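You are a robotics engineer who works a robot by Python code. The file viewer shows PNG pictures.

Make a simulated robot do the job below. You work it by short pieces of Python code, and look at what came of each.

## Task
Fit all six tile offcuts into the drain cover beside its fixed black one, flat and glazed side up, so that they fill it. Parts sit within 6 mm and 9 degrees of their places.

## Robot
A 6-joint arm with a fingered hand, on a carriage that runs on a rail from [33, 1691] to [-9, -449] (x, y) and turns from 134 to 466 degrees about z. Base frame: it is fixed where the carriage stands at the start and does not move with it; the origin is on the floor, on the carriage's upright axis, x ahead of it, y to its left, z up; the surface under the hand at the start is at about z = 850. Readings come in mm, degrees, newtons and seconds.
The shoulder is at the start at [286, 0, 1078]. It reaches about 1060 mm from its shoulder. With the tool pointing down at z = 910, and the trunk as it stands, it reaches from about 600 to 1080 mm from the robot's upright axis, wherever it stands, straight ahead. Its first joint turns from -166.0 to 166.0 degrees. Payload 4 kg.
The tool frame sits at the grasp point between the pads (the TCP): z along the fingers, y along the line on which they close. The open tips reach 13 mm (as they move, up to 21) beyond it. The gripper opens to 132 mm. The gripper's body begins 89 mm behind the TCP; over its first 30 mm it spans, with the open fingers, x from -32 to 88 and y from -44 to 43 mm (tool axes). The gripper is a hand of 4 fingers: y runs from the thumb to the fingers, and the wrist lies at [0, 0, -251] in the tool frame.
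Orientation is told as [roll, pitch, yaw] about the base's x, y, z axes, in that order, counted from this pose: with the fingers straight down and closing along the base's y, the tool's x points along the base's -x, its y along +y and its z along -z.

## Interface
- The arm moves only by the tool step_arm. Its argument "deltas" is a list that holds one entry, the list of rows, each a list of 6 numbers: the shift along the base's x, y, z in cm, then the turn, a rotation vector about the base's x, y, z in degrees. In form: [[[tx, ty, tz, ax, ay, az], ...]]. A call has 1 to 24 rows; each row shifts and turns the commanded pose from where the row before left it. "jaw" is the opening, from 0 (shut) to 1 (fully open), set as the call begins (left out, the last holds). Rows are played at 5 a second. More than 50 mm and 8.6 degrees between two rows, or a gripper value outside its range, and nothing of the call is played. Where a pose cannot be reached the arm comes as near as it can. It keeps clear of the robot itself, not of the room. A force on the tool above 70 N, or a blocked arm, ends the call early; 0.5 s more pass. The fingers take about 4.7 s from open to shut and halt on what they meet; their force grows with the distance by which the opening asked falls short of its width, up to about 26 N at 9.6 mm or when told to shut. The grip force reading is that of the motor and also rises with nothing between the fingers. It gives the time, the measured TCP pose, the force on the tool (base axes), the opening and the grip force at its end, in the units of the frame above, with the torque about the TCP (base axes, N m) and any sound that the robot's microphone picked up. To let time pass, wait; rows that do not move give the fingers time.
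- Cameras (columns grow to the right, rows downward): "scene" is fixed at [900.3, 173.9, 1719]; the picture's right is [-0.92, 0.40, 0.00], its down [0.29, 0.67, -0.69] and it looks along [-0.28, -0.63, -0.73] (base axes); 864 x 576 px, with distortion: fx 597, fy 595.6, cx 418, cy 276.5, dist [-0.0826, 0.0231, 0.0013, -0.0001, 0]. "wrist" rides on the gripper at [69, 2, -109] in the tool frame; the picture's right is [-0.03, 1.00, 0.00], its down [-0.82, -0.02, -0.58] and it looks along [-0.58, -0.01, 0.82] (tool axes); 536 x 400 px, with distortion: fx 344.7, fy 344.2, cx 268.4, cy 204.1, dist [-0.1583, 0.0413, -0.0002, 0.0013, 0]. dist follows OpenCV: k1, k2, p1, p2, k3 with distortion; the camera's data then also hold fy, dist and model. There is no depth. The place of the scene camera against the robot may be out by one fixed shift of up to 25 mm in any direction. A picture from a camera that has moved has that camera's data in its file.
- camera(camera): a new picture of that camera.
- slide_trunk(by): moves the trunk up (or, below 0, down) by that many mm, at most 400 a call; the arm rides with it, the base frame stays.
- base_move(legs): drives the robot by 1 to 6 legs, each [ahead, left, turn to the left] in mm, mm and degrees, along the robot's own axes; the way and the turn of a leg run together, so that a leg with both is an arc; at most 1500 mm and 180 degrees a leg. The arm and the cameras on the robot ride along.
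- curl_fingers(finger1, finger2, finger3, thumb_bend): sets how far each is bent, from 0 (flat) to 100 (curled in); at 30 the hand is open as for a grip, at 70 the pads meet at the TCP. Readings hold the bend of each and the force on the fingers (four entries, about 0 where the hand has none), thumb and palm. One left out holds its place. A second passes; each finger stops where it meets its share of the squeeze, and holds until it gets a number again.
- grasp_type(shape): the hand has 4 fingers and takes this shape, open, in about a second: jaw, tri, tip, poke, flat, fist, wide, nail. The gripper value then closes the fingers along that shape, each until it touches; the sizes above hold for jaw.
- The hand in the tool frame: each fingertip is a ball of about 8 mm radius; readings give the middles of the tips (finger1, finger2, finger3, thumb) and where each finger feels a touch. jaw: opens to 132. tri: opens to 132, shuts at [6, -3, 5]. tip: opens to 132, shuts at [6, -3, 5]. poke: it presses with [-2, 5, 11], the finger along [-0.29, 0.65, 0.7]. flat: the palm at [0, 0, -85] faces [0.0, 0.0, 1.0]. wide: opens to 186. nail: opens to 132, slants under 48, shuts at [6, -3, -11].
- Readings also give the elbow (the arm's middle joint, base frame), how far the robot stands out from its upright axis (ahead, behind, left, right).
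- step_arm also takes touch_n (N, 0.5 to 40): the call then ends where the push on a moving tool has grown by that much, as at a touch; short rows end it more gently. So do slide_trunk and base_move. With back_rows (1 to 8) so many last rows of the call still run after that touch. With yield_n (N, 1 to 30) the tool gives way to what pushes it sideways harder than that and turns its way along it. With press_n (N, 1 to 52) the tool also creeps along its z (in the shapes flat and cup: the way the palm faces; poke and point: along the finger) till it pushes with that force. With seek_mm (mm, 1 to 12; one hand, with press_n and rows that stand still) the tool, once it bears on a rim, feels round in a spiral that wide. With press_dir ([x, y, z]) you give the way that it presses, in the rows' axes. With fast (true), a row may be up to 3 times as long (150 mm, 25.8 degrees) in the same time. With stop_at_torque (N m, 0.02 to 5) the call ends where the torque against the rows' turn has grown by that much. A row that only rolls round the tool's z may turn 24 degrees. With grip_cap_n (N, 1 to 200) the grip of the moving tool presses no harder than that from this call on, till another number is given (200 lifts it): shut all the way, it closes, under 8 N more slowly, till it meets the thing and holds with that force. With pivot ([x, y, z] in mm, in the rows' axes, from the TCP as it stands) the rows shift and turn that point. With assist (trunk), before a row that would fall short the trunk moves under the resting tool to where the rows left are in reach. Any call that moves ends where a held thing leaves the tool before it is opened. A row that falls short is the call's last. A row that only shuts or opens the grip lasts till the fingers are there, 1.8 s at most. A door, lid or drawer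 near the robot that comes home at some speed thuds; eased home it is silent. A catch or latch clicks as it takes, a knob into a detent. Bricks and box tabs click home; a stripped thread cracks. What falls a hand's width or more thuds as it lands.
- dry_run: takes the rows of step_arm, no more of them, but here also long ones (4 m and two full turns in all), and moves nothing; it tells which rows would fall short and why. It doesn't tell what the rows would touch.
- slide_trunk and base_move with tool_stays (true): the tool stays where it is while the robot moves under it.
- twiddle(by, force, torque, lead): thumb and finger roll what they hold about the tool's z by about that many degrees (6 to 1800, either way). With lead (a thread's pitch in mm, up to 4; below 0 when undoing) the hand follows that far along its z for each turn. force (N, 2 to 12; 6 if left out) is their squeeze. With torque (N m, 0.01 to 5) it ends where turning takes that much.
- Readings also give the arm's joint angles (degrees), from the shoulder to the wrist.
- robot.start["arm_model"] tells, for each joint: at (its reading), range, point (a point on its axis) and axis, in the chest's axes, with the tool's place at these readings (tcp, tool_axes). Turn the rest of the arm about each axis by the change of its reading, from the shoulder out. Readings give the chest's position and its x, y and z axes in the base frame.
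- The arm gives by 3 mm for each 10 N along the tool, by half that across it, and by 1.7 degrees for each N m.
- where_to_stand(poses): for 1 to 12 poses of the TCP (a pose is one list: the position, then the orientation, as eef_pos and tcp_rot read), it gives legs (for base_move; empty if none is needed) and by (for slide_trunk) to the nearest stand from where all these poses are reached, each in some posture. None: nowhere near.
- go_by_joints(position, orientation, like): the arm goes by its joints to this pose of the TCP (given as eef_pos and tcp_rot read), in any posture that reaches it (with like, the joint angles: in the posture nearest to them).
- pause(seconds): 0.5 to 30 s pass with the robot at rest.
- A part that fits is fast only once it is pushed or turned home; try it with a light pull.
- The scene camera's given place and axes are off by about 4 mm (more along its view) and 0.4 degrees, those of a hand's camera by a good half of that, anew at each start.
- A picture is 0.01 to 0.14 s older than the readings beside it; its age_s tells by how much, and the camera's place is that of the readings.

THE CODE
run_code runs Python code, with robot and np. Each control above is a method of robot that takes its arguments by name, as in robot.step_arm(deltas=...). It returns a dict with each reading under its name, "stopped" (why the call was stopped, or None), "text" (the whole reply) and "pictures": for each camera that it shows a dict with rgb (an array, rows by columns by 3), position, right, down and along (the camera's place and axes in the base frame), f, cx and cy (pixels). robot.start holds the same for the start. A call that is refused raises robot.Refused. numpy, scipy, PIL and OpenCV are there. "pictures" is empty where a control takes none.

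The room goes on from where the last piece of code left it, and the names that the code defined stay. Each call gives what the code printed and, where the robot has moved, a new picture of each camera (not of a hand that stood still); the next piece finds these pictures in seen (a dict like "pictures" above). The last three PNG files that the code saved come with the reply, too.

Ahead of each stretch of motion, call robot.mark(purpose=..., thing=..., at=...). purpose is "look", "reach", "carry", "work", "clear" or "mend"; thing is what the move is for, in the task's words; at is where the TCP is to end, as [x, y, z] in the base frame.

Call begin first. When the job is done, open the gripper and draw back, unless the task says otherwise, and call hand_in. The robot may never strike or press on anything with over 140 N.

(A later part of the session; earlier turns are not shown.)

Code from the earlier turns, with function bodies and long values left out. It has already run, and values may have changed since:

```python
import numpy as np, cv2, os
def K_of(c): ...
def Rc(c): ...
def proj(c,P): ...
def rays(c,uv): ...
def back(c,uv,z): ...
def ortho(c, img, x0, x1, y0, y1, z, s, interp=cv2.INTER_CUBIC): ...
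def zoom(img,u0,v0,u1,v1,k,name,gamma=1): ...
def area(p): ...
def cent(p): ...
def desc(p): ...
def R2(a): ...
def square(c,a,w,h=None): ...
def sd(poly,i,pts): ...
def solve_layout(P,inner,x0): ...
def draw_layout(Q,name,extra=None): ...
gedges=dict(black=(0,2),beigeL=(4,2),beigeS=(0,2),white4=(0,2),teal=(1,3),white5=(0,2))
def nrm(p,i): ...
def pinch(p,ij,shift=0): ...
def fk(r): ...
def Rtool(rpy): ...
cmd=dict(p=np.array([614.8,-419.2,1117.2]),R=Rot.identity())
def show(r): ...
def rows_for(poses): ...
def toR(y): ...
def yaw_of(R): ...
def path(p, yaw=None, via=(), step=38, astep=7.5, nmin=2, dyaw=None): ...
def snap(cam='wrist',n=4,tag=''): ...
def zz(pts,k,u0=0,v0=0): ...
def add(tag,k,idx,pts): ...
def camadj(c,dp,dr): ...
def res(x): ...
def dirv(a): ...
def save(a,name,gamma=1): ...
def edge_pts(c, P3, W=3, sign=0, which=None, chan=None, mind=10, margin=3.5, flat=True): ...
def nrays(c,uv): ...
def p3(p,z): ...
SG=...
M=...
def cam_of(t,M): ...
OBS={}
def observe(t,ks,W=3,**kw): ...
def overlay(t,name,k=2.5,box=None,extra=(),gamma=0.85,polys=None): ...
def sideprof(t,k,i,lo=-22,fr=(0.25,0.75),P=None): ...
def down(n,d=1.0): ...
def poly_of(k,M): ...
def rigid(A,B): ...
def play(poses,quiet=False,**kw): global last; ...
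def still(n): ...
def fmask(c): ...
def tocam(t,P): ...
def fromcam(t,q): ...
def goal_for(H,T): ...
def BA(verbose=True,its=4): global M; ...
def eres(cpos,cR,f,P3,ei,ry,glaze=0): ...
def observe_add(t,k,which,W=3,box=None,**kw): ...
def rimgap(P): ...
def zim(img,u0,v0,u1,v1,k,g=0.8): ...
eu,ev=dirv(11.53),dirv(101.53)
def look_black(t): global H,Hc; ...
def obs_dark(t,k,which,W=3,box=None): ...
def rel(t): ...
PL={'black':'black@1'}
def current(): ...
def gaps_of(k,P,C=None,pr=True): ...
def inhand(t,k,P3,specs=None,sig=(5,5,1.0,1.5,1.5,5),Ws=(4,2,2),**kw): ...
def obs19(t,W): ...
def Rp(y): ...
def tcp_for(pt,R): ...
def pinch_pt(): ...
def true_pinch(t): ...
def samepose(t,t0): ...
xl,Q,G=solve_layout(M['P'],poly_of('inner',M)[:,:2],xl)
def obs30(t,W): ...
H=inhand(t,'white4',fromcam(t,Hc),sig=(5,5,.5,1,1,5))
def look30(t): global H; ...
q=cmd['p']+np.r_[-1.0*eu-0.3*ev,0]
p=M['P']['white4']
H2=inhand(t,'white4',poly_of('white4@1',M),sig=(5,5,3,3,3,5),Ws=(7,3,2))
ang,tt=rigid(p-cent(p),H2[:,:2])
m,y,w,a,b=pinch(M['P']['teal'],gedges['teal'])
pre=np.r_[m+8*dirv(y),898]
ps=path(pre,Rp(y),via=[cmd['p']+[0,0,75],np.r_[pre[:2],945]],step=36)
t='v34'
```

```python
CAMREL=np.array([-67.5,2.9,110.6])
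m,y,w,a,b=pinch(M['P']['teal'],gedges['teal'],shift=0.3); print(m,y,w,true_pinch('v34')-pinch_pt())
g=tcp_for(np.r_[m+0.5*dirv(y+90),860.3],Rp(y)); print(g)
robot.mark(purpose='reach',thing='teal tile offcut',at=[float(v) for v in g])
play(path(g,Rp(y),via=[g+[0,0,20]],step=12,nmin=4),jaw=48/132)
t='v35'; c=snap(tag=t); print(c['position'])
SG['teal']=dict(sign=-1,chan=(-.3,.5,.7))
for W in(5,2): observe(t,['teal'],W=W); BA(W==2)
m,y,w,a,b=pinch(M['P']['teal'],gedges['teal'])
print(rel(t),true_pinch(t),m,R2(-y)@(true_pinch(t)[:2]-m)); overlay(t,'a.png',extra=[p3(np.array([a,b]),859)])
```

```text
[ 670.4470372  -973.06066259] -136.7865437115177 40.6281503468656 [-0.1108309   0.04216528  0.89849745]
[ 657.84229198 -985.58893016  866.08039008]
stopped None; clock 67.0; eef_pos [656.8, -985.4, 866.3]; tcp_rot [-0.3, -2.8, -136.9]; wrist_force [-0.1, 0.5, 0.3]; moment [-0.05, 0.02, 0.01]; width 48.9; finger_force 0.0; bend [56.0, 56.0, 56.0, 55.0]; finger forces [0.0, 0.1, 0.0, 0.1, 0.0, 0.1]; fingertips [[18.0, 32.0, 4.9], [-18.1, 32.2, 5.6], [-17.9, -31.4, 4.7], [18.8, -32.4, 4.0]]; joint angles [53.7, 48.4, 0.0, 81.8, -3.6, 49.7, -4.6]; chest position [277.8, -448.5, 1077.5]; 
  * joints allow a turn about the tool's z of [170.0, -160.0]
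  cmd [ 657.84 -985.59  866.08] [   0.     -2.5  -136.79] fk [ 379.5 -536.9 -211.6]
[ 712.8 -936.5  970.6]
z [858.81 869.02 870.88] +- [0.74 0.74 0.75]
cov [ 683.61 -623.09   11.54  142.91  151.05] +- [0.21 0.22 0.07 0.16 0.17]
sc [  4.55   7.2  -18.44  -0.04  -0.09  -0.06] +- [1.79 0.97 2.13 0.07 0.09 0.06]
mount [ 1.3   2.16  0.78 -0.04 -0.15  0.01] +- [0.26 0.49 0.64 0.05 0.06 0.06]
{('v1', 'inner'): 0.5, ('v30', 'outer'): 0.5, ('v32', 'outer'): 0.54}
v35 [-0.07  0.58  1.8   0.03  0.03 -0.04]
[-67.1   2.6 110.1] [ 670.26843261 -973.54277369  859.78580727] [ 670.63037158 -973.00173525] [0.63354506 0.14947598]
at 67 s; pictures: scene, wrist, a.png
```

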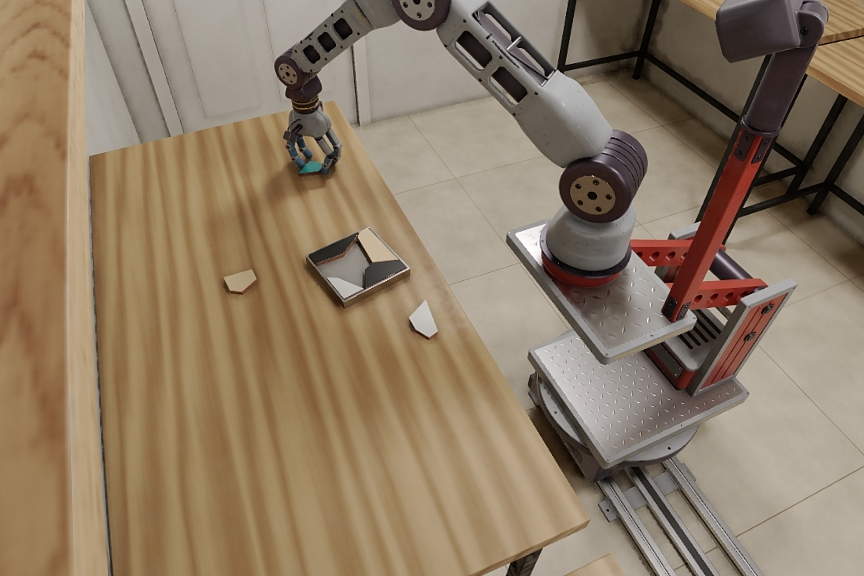

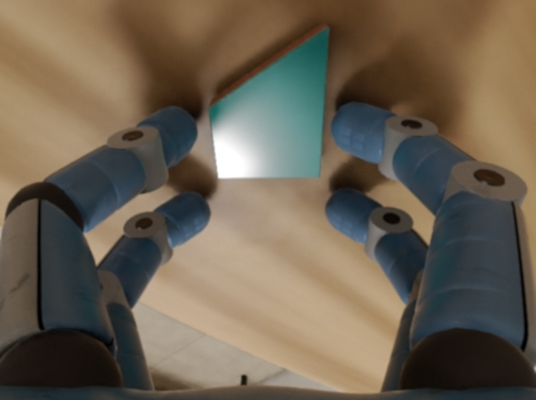

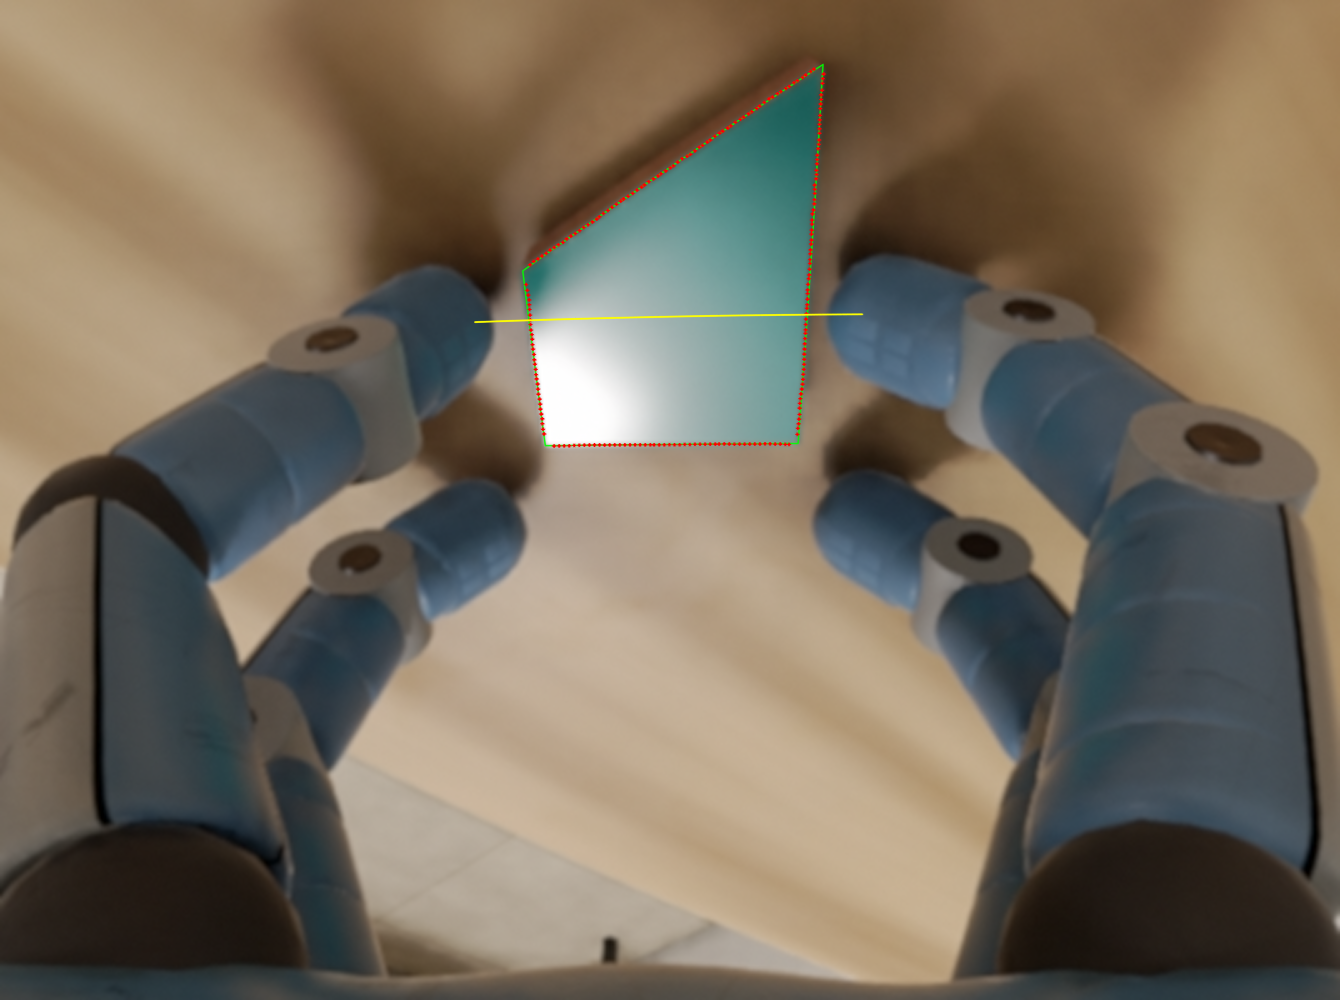

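```python
DVS=[.85]*3+[.12]*3
play(still(5),jaw=31/132,grip_cap_n=8)
t='v36'; c=snap(tag=t); print(c['position']); samepose(t,'v35')
H=inhand(t,'teal',poly_of('teal',M),sig=(5,5,1,2,2,5),Ws=(6,2,2)); Hc=tocam(t,H); overlay(t,'a.png',extra=[H]); M['dv'].pop(t)
```

```text
stopped None; clock 69.3; eef_pos [656.4, -985.2, 867.1]; tcp_rot [-0.3, -2.7, -136.9]; wrist_force [-1.1, 0.4, 1.1]; moment [0.0, 0.02, 0.04]; width 33.3; finger_force 6.9; bend [59.0, 65.0, 65.0, 59.0]; finger forces [4.7, 0.0, 0.0, 0.0, 5.0, 0.0]; fingertips [[18.0, 26.0, 4.4], [-18.3, 17.9, 3.1], [-18.4, -17.6, 2.5], [19.2, -26.3, 5.2]]; joint angles [53.7, 48.4, 0.0, 81.8, -3.6, 49.7, -4.6]; chest position [277.7, -448.5, 1077.5]; 
  * mean force [-0.09, -0.01, 0.42]
  * touch [[18.2, 20.6, 6.1], None, None, [18.6, -19.5, 5.5]]
  * joints allow a turn about the tool's z of [170.0, -160.0]
  cmd [ 657.84 -985.59  866.08] [   0.     -2.5  -136.79] fk [ 379.5 -536.9 -211.6]
[ 712.5 -935.2  972.6]
inhand v36 [-0.25  0.57  0.52 -0.1  -1.25  0.23] n [48 49 70 11] rms 0.22
at 69 s; pictures: scene, wrist, a.png
```

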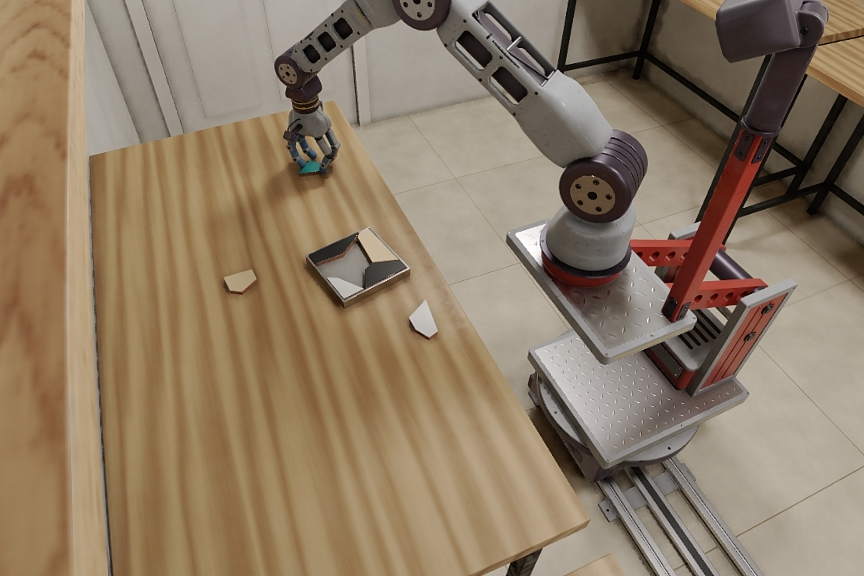

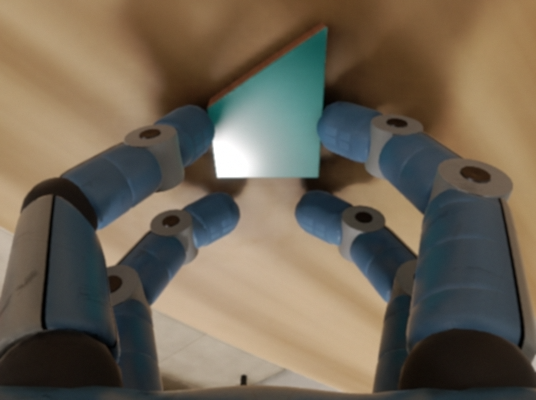

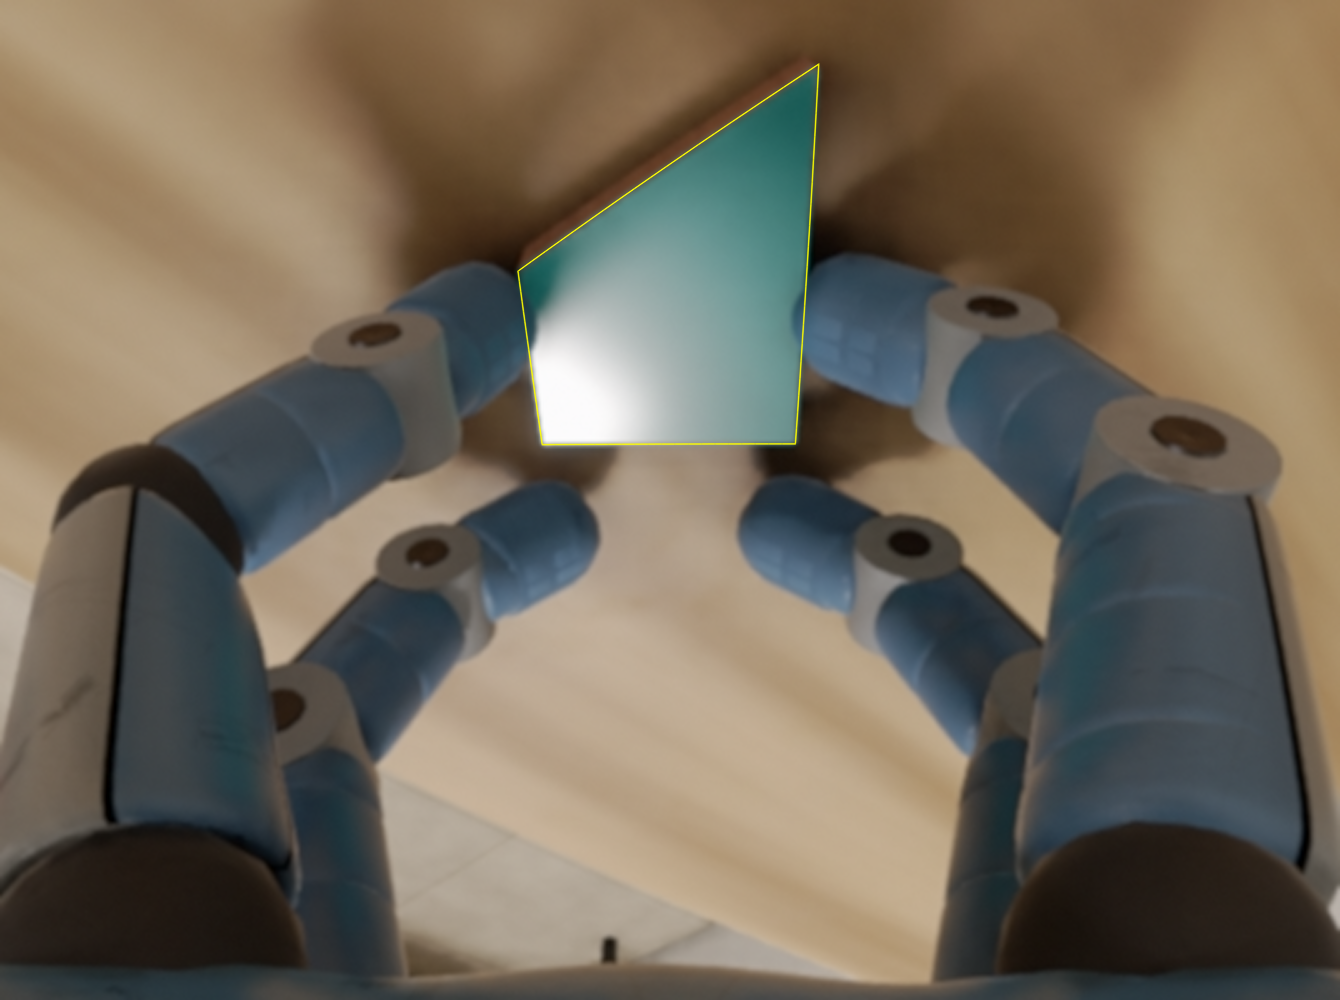

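```python
xl,Q,G=solve_layout(M['P'],poly_of('inner',M)[:,:2],xl); print(xl.round(2)); gaps_of('teal',Q['teal'])
g,gy=goal_for(H,Q['teal']); print(g,gy)
robot.mark(purpose='carry',thing='teal tile offcut',at=[float(g[0]),float(g[1]),886])
ps=[(cmd['p']+[0,0,2.5],cmd['R'])]+path(np.r_[g,890.5],Rp(gy),via=[cmd['p']+[0,0,80],np.r_[g,925]],step=30,astep=7.5); print(len(ps),[q[0].round(0) for q in ps])
play(ps)
t='v37'; c=snap(tag=t); print(c['position']); cs=snap('scene',tag='s37')
SG['teal']=dict(sign=-1,chan=(-.7,.5,.7))
H=inhand(t,'teal',fromcam(t,Hc),sig=(5,5,1,3,3,5))
overlay(t,'a.png',extra=[poly_of(k,M) for k in('inner','outer','fixed',*PL.values())]+[H])
```

```text
[ 715.44 -672.45   52.9   636.42 -647.06  110.29  729.05 -627.88    4.42  727.77 -568.28  -32.21  701.27 -589.41   84.8   676.26 -639.25    9.33    1.63
    1.7 ]
   white4 0 teal 1 [2.58 2.69]
   teal 2 fixed 3 [1.63 1.75]
[ 711.51854178 -604.41809892] -52.211280369786905
17 [array([ 658., -986.,  869.]), array([ 658., -984.,  874.]), array([ 660., -972.,  890.]), array([ 663., -946.,  903.]), array([ 667., -918.,  910.]), array([ 671., -889.,  915.]), array([ 676., -860.,  919.]), array([ 680., -831.,  920.]), array([ 684., -801.,  921.]), array([ 688., -772.,  921.]), array([ 692., -743.,  920.]), array([ 696., -714.,  918.]), array([ 700., -685.,  915.]), array([ 704., -656.,  911.]), array([ 708., -627.,  905.]), array([ 711., -609.,  897.]), array([ 712., -604.,  890.])]
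stopped None; clock 73.2; eef_pos [712.1, -605.9, 892.2]; tcp_rot [0.2, -2.6, -52.3]; wrist_force [0.1, 0.4, -0.2]; moment [-0.01, 0.02, 0.02]; width 31.7; finger_force 2.2; bend [58.0, 64.0, 63.0, 60.0]; finger forces [3.2, 0.0, 0.1, 0.0, 3.2, 0.0]; fingertips [[17.5, 27.0, 5.4], [-17.5, 19.1, 4.3], [-18.2, -19.1, 4.3], [18.6, -26.1, 6.3]]; joint angles [19.1, 25.8, 0.0, 122.7, -2.6, 29.3, -54.6]; chest position [277.8, -448.6, 1077.5]; 
  * touch [[17.6, 20.8, 7.6], None, None, [19.1, -20.2, 7.4]]
  * joints allow a turn about the tool's z of [220.0, -110.0]
  cmd [ 711.52 -604.42  890.5 ] [  0.    -2.5  -52.21] fk [ 433.8 -156.1 -186.4]
[ 667.  -546.2  997.8]
inhand v37 [ 0.04 -0.06 -0.46  1.42  0.41  0.39] n [47 49 70 11] rms 0.16
at 73 s; pictures: scene, wrist, a.png
```

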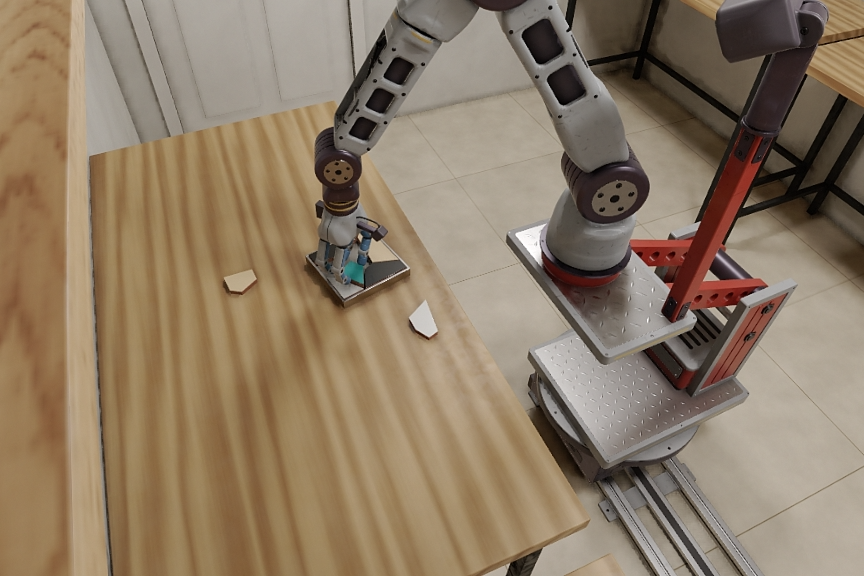

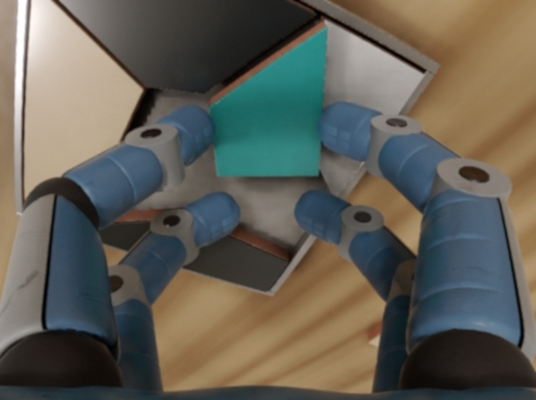

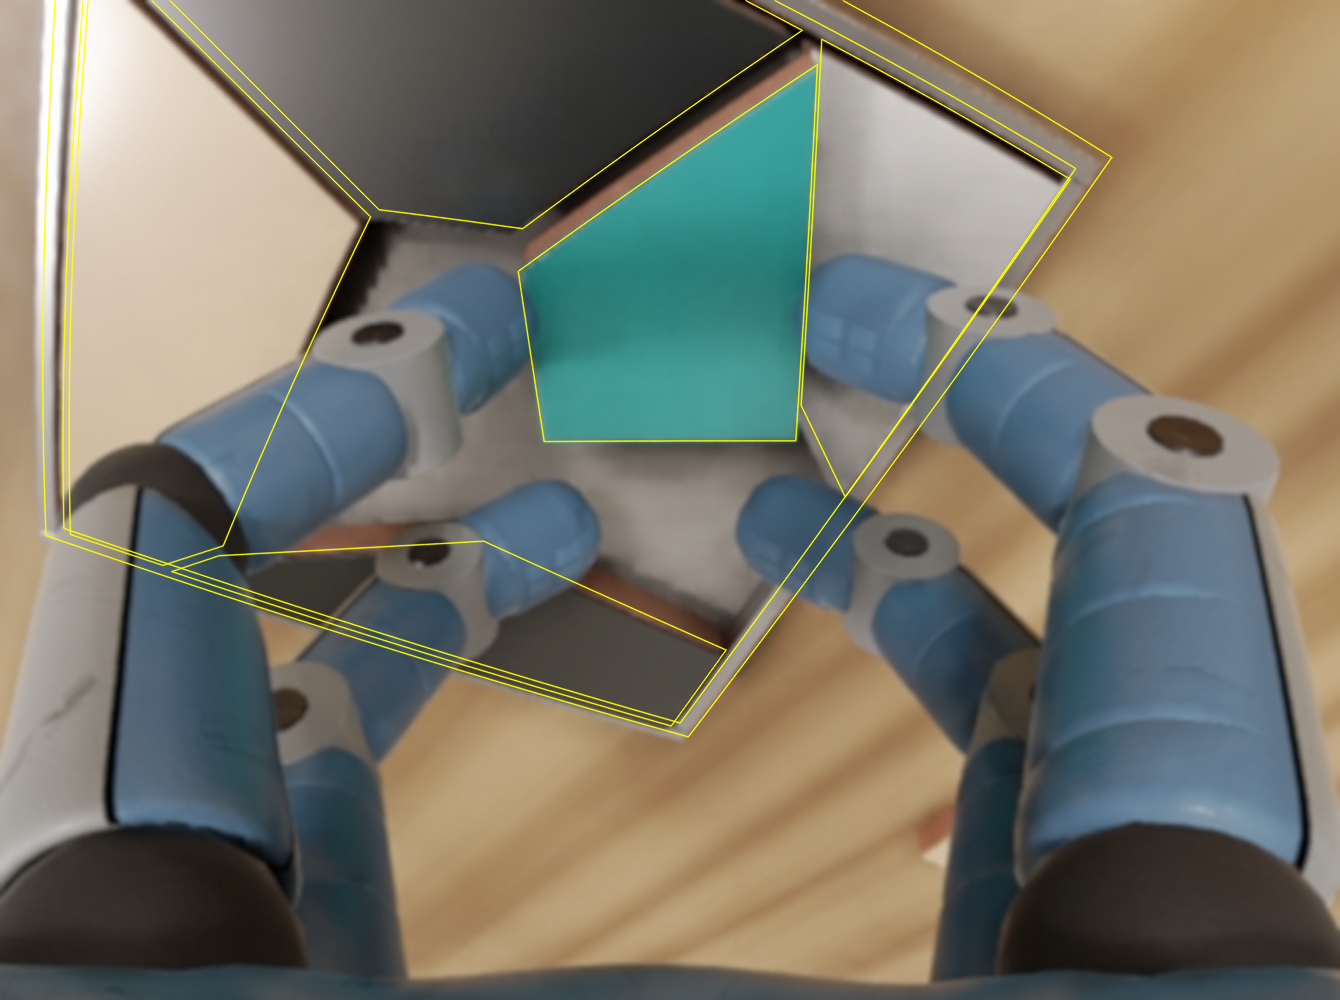

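```python
def obs37(t,W,fine=True):
    observe_add(t,'beigeL@1',[2,3],W=W,box=(0,0,160,122),mind=40); observe_add(t,'white4@1',[3],W=W,box=(325,0,450,100),mind=40)
    observe_add(t,'black@1',[0],W=W,box=(190,262,270,310))
    if fine:
        observe_add(t,'beigeL@1',[4],W=W,box=(0,0,60,185),mind=30); observe_add(t,'outer',[3],W=W,box=(325,0,450,80),mind=6); observe_add(t,'inner',[3],W=W,box=(325,0,450,80),mind=20)
        observe_add(t,'outer',[2],W=W,box=(270,250,305,305),mind=6); observe_add(t,'black@1',[2],W=W,box=(240,228,290,270),chan=(2,-1,-1),mind=6)
t='v37'; obs37(t,8,False); BA(False); obs37(t,2); BA()
H=inhand(t,'teal',fromcam(t,Hc),sig=(5,5,1,3,3,5)); Hc=tocam(t,H)
print(H.round(1)); gaps_of('teal',H); print(rel(t),true_pinch(t)); print(rimgap(H)[3].round(2))
print('to nominal',rigid(H[:,:2],Q['teal'])[0],cent(Q['teal'])-cent(H[:,:2]))
overlay(t,'a.png',extra=[H,poly_of('fixed',M)],gamma=0.7)
```

```text
z [858.82 869.04 870.89] +- [0.74 0.74 0.75]
cov [ 683.58 -623.14   11.55  142.87  151.04] +- [0.24 0.25 0.07 0.18 0.19]
sc [  4.32   7.14 -18.63  -0.04  -0.09  -0.05] +- [1.84 1.07 2.2  0.08 0.09 0.07]
mount [ 1.36  2.13  0.81 -0.04 -0.15  0.01] +- [0.29 0.5  0.65 0.05 0.06 0.06]
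{('v1', 'inner'): 0.47, ('v30', 'outer'): 0.53, ('v32', 'outer'): 0.58}
v37 [ 0.78  1.4  -0.48  0.12 -0.03 -0.06]
inhand v37 [ 0.05 -0.05 -0.46  1.42  0.41  0.39] n [47 49 70 11] rms 0.16
[[ 698.3 -618.9  881.7]
 [ 730.3 -594.4  883.1]
 [ 695.4 -549.9  885.7]
 [ 680.1 -595.6  883. ]]
   white4 0 teal 1 [1.01 0.78]
   teal 2 fixed 3 [1.93 2.29]
[-66.9   3.3 110.5] [ 701.26334649 -590.60232707  884.66150765]
[70.28 52.66  2.01 43.8 ]
to nominal -0.3143169690626238 [-1.00403532 -1.52129981]
at 73 s; pictures: a.png
```

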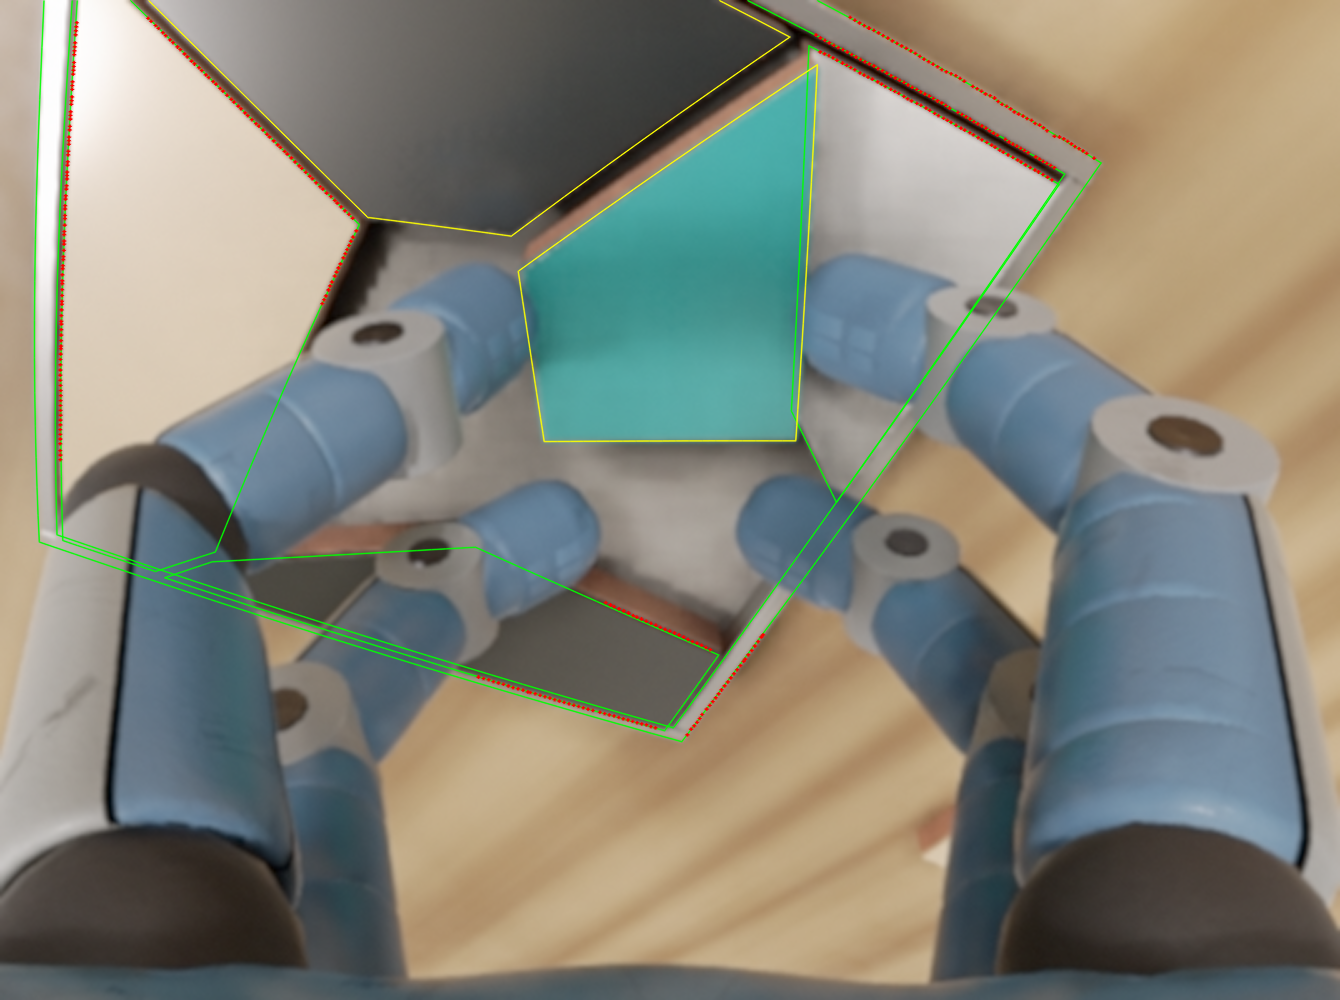

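```python
def bottom(H):
    n=np.linalg.svd(H-H.mean(0))[2][2]; n*=np.sign(n[2]); return H-9*n
q=cmd['p']+[-0.5,-0.6,0]
play([(q-[0,0,d],cmd['R']) for d in(0.8,2,3,3.7)],touch_n=3.5)
def look(t,k,obs,sig=(5,5,.7,3,3,5),**kw):
    global H
    c=snap(tag=t); obs(t,7,False); BA(False,3); obs(t,2); BA(False,3)
    H=inhand(t,k,fromcam(t,Hc),sig=sig,**kw)
    print(H.round(1)); gaps_of(k,H); print('bottom'); gaps_of(k,bottom(H)); print(rel(t),true_pinch(t))
    print('to nominal',rigid(H[:,:2],Q[k])[0],cent(Q[k])-cent(H[:,:2]))
    overlay(t,'a.png',extra=[H],gamma=0.7)
look('v38','teal',obs37)
```

```text
stopped None; clock 74.5; eef_pos [711.8, -605.1, 887.1]; tcp_rot [0.3, -2.5, -52.3]; wrist_force [-0.5, -0.4, 1.8]; moment [0.07, -0.03, -0.03]; width 32.6; finger_force 2.9; bend [59.0, 63.0, 63.0, 60.0]; finger forces [5.6, 0.1, 0.0, 0.0, 3.3, 0.0]; fingertips [[17.6, 25.6, 4.7], [-17.9, 19.8, 4.1], [-18.2, -19.5, 4.0], [18.6, -26.1, 6.3]]; joint angles [19.2, 26.2, 0.0, 122.9, -2.4, 28.7, -54.8]; chest position [277.7, -448.5, 1077.6]; 
  * touch [[19.5, 22.5, 9.8], None, None, [18.5, -20.0, 6.9]]
  * joints allow a turn about the tool's z of [220.0, -110.0]
  cmd [ 711.02 -605.02  886.8 ] [  0.    -2.5  -52.21] fk [ 433.1 -156.2 -190.4]
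inhand v38 [-0.31 -0.02  0.36  0.11 -0.38 -0.18] n [47 50 70 11] rms 0.09
[[ 697.  -619.   878.3]
 [ 729.1 -594.6  880. ]
 [ 694.2 -550.   882.5]
 [ 678.8 -595.7  879.6]]
   white4 0 teal 1 [1.99 1.91]
   teal 2 fixed 3 [0.83 1.08]
bottom
   white4 0 teal 1 [1.62 1.53]
   teal 2 fixed 3 [0.72 0.97]
[-67.6   3.2 110.6] [ 700.29085547 -590.70088999  881.04575416]
to nominal -0.18438539108040503 [ 0.26701181 -1.41128173]
at 75 s; pictures: scene, wrist, a.png
```

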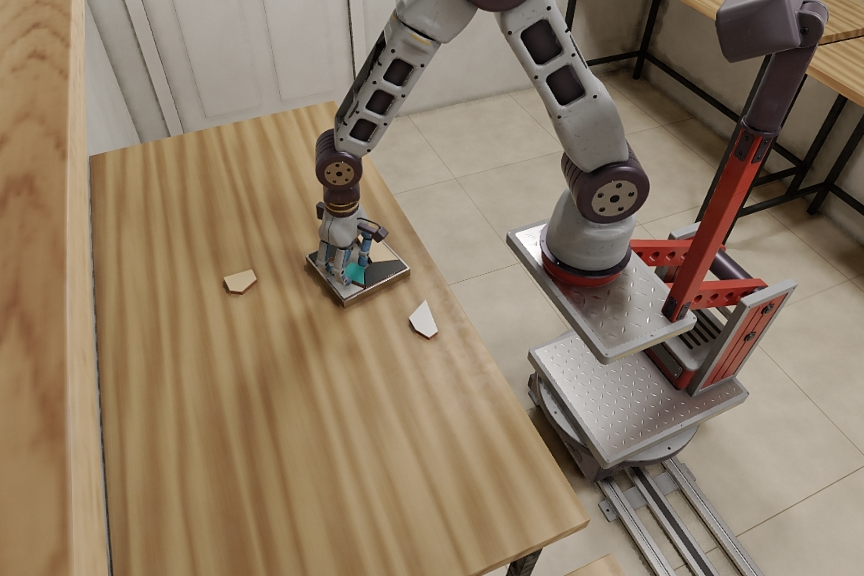

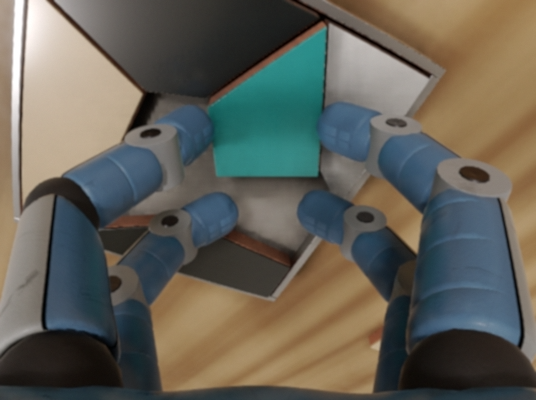

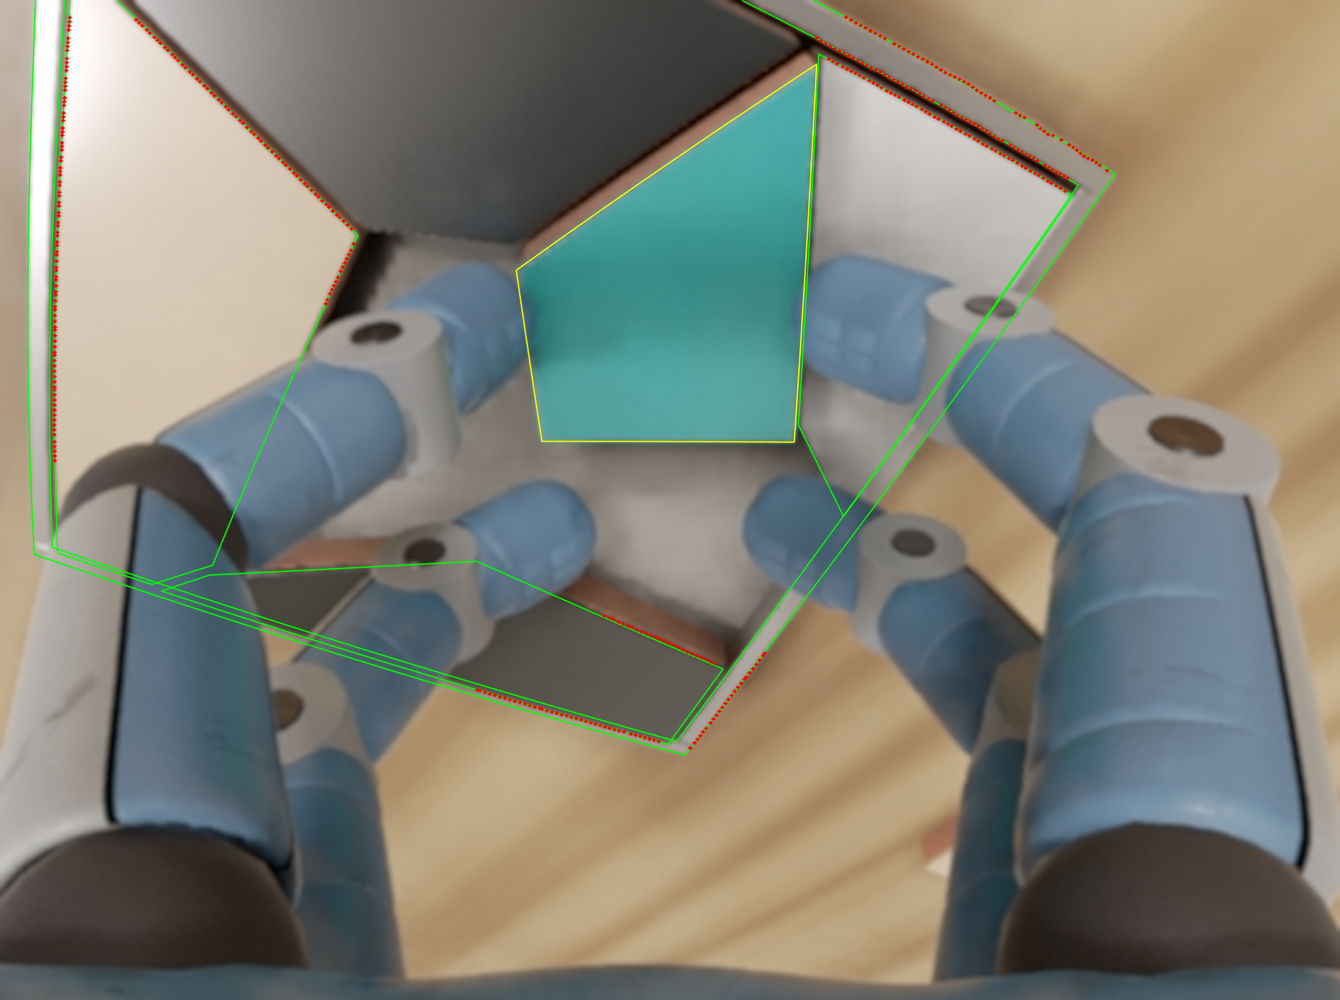

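```python
q=cmd['p']+[0.2,-0.2,0.6]
robot.mark(purpose='clear',thing='teal tile offcut',at=[float(v) for v in q])
play([(q,cmd['R'])]*5,jaw=52/132)
def after(t,k,obs,**kw):
    global H2
    c=snap(tag=t); obs(t,5,False); BA(False,3); obs(t,2); BA(False,3)
    p=M['P'][k]; ang,tt=rigid(p-cent(p),H[:,:2]); M['placed'][k+'@1']=np.r_[tt,ang]
    H2=inhand(t,k,poly_of(k+'@1',M),sig=(5,5,3,3,3,5),Ws=(7,3,2),**kw); print(H2.round(1)); gaps_of(k,H2)
    ang,tt=rigid(p-cent(p),H2[:,:2]); M['placed'][k+'@1']=np.r_[tt,ang]
    overlay(t,'a.png',extra=[H2],gamma=0.7)
M['placed']['white4@2']=M['placed']['white4@1'].copy(); PL['white4']='white4@2'
def obs37(t,W,fine=True):
    observe_add(t,'beigeL@1',[2,3],W=W,box=(0,0,160,122),mind=40); observe_add(t,'white4@2',[3],W=W,box=(325,0,450,100),mind=40)
    observe_add(t,'black@1',[0],W=W,box=(190,262,270,310))
    if fine:
        observe_add(t,'beigeL@1',[4],W=W,box=(0,0,60,185),mind=30); observe_add(t,'outer',[3],W=W,box=(325,0,450,80),mind=6); observe_add(t,'white4@2',[0,1],W=4,mind=25)
        observe_add(t,'outer',[2],W=W,box=(270,250,305,305),mind=6); observe_add(t,'black@1',[2],W=W,box=(240,228,290,270),chan=(2,-1,-1),mind=6)
after('v39','teal',obs37); gaps_of('white4',poly_of('white4@2',M))
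```

```text
stopped None; clock 76.7; eef_pos [711.6, -605.1, 887.0]; tcp_rot [0.2, -2.5, -52.3]; wrist_force [0.2, -0.7, 0.2]; moment [0.0, 0.01, 0.03]; width 51.3; finger_force 0.0; bend [53.0, 55.0, 54.0, 55.0]; finger forces [0.2, 0.1, 0.0, 0.0, 0.0, 0.0]; fingertips [[17.8, 36.3, 4.8], [-18.1, 34.0, 5.5], [-18.5, -34.7, 5.2], [18.7, -33.6, 5.9]]; joint angles [19.2, 26.2, 0.0, 122.9, -2.6, 28.7, -54.6]; chest position [277.8, -448.5, 1077.5]; 
  * mean force [-0.11, -0.01, 0.16]
  * joints allow a turn about the tool's z of [220.0, -110.0]
  cmd [ 711.22 -605.22  887.4 ] [  0.    -2.5  -52.21] fk [ 433.  -156.6 -190.4]
inhand v39 [-0.67 -0.92  0.7   2.07  0.15  0.07] n [45 69 66 31] rms 0.14
[[ 696.4 -620.   870.6]
 [ 728.4 -595.5  871.4]
 [ 693.5 -550.8  873.1]
 [ 678.1 -596.7  871.4]]
   white4 0 teal 1 [3.48 3.27]
   teal 2 fixed 3 [0.42 0.76]
   white4 2 rim 2 [0.62 0.33]
   white4 3 rim 3 [1.62 1.52]
at 77 s; pictures: scene, wrist, a.png
```

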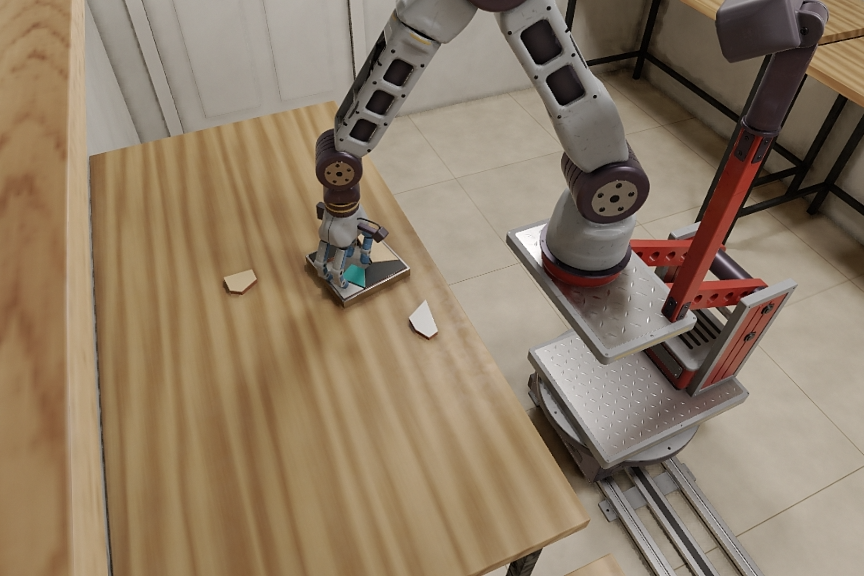

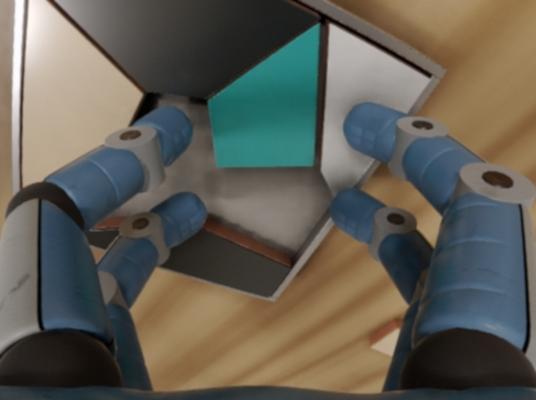

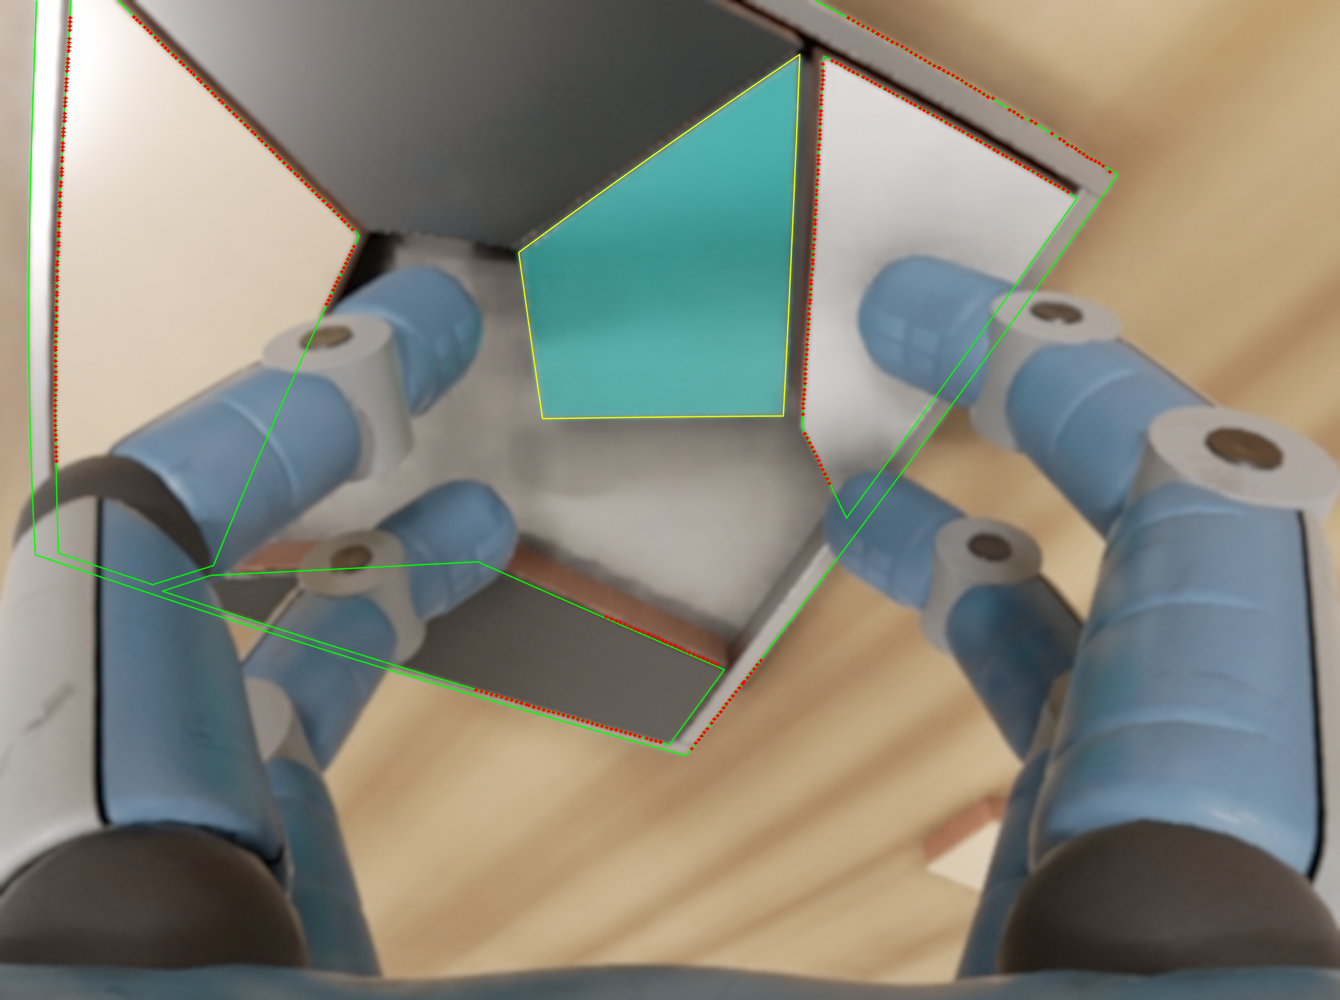

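```python
PL['teal']='teal@1'; observe('v39',['teal@1'],W=3,mind=15)
def dropview(tt_):
    for k in [k for k in OBS if k[0]==tt_]: OBS.pop(k)
    M['dv'].pop(tt_,None)
dropview('v35'); dropview('v34'); dropview('v21'); dropview('v8'); dropview('v32')
BA(); gaps_of('teal',poly_of('teal@1',M)); print(desc(M['P']['teal']))
m,y,w,a,b=pinch(M['P']['beigeS'],gedges['beigeS']); print(m,y,w,((M['P']['beigeS']-m)@dirv(y)).round(1))
PITCH=-3.0
pre=np.r_[m+8*dirv(y),896]
robot.mark(purpose='reach',thing='small beige tile offcut',at=[float(v) for v in pre])
ps=[(cmd['p']+[0,0,5],cmd['R'])]+path(pre,Rp(y),via=[cmd['p']+[0,0,55],np.r_[pre[:2],925]],step=30); print(len(ps),[q[0].round(0) for q in ps[:3]])
play(ps,jaw=70/132)
t='v40'; c=snap(tag=t); cs=snap('scene',tag='s40',n=6)
for W in(5,2): observe(t,['beigeS'],W=W,mind=7); BA(W==2)
overlay(t,'a.png',extra=[poly_of('beigeS',M)]); overlay('s40','b.png',9,(295,215,420,315),extra=[poly_of(k,M) for k in PL.values()])
```

```text
z [858.87 869.05 870.87] +- [0.74 0.74 0.75]
cov [ 683.68 -623.09   11.55  142.7   150.91] +- [0.27 0.28 0.08 0.2  0.21]
sc [  4.29   6.24 -18.58  -0.01  -0.1   -0.06] +- [1.92 1.22 2.25 0.08 0.09 0.08]
mount [ 1.34  1.94  1.   -0.06 -0.11  0.02] +- [0.32 0.51 0.67 0.05 0.07 0.07]
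{('v30', 'outer'): 0.59, ('v33', 'outer'): 0.49}
v39 [-0.08  0.36  0.35  0.07  0.01 -0.02]
   white4 0 teal 1 [3.21 3.12]
   teal 2 fixed 3 [0.87 0.87]
area 1741 L [40.6 56.5 48.4 29.4] ang [ 90.8  89.1  56.8 123.3] dir [ -47.6   43.2  166.4 -136.9]
[ 904.20515907 -677.33141082] -83.59123183684854 56.49868174580541 [-11.6  18.1  25.2 -15.3 -29.7]
11 [array([ 711., -605.,  892.]), array([ 713., -606.,  895.]), array([ 726., -611.,  909.])]
stopped None; clock 79.3; eef_pos [905.2, -685.0, 895.5]; tcp_rot [-0.1, -2.8, -83.2]; wrist_force [-0.3, 0.0, -0.1]; moment [0.01, 0.0, 0.0]; width 69.4; finger_force 0.0; bend [49.0, 49.0, 49.0, 49.0]; finger forces [0.0, 0.0, 0.1, 0.0, 0.1, 0.1]; fingertips [[17.4, 43.0, 5.1], [-18.0, 43.2, 5.8], [-18.6, -41.8, 5.4], [20.0, -42.2, 6.0]]; joint angles [19.6, 47.1, 0.0, 79.2, -3.3, 52.6, -24.3]; chest position [277.8, -448.5, 1077.5]; 
  * joints allow a turn about the tool's z of [190.0, -140.0]
  cmd [ 905.1  -685.28  896.  ] [  0.    -3.   -83.59] fk [ 627.  -235.5 -182. ]
z [858.87 869.09 870.9 ] +- [0.74 0.74 0.74]
cov [ 683.65 -623.16   11.53  142.78  150.99] +- [0.27 0.28 0.08 0.19 0.21]
sc [  4.41   6.47 -18.7   -0.02  -0.1   -0.07] +- [1.92 1.19 2.18 0.08 0.09 0.08]
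mount [ 1.35  2.07  0.85 -0.04 -0.13  0.03] +- [0.31 0.51 0.66 0.05 0.07 0.07]
{('v1', 'inner'): 0.45, ('v30', 'outer'): 0.59, ('v33', 'outer'): 0.48}
v40 [-0.32  0.82  1.26  0.01  0.02 -0.  ]
at 79 s; pictures: scene, wrist, a.png, b.png
```

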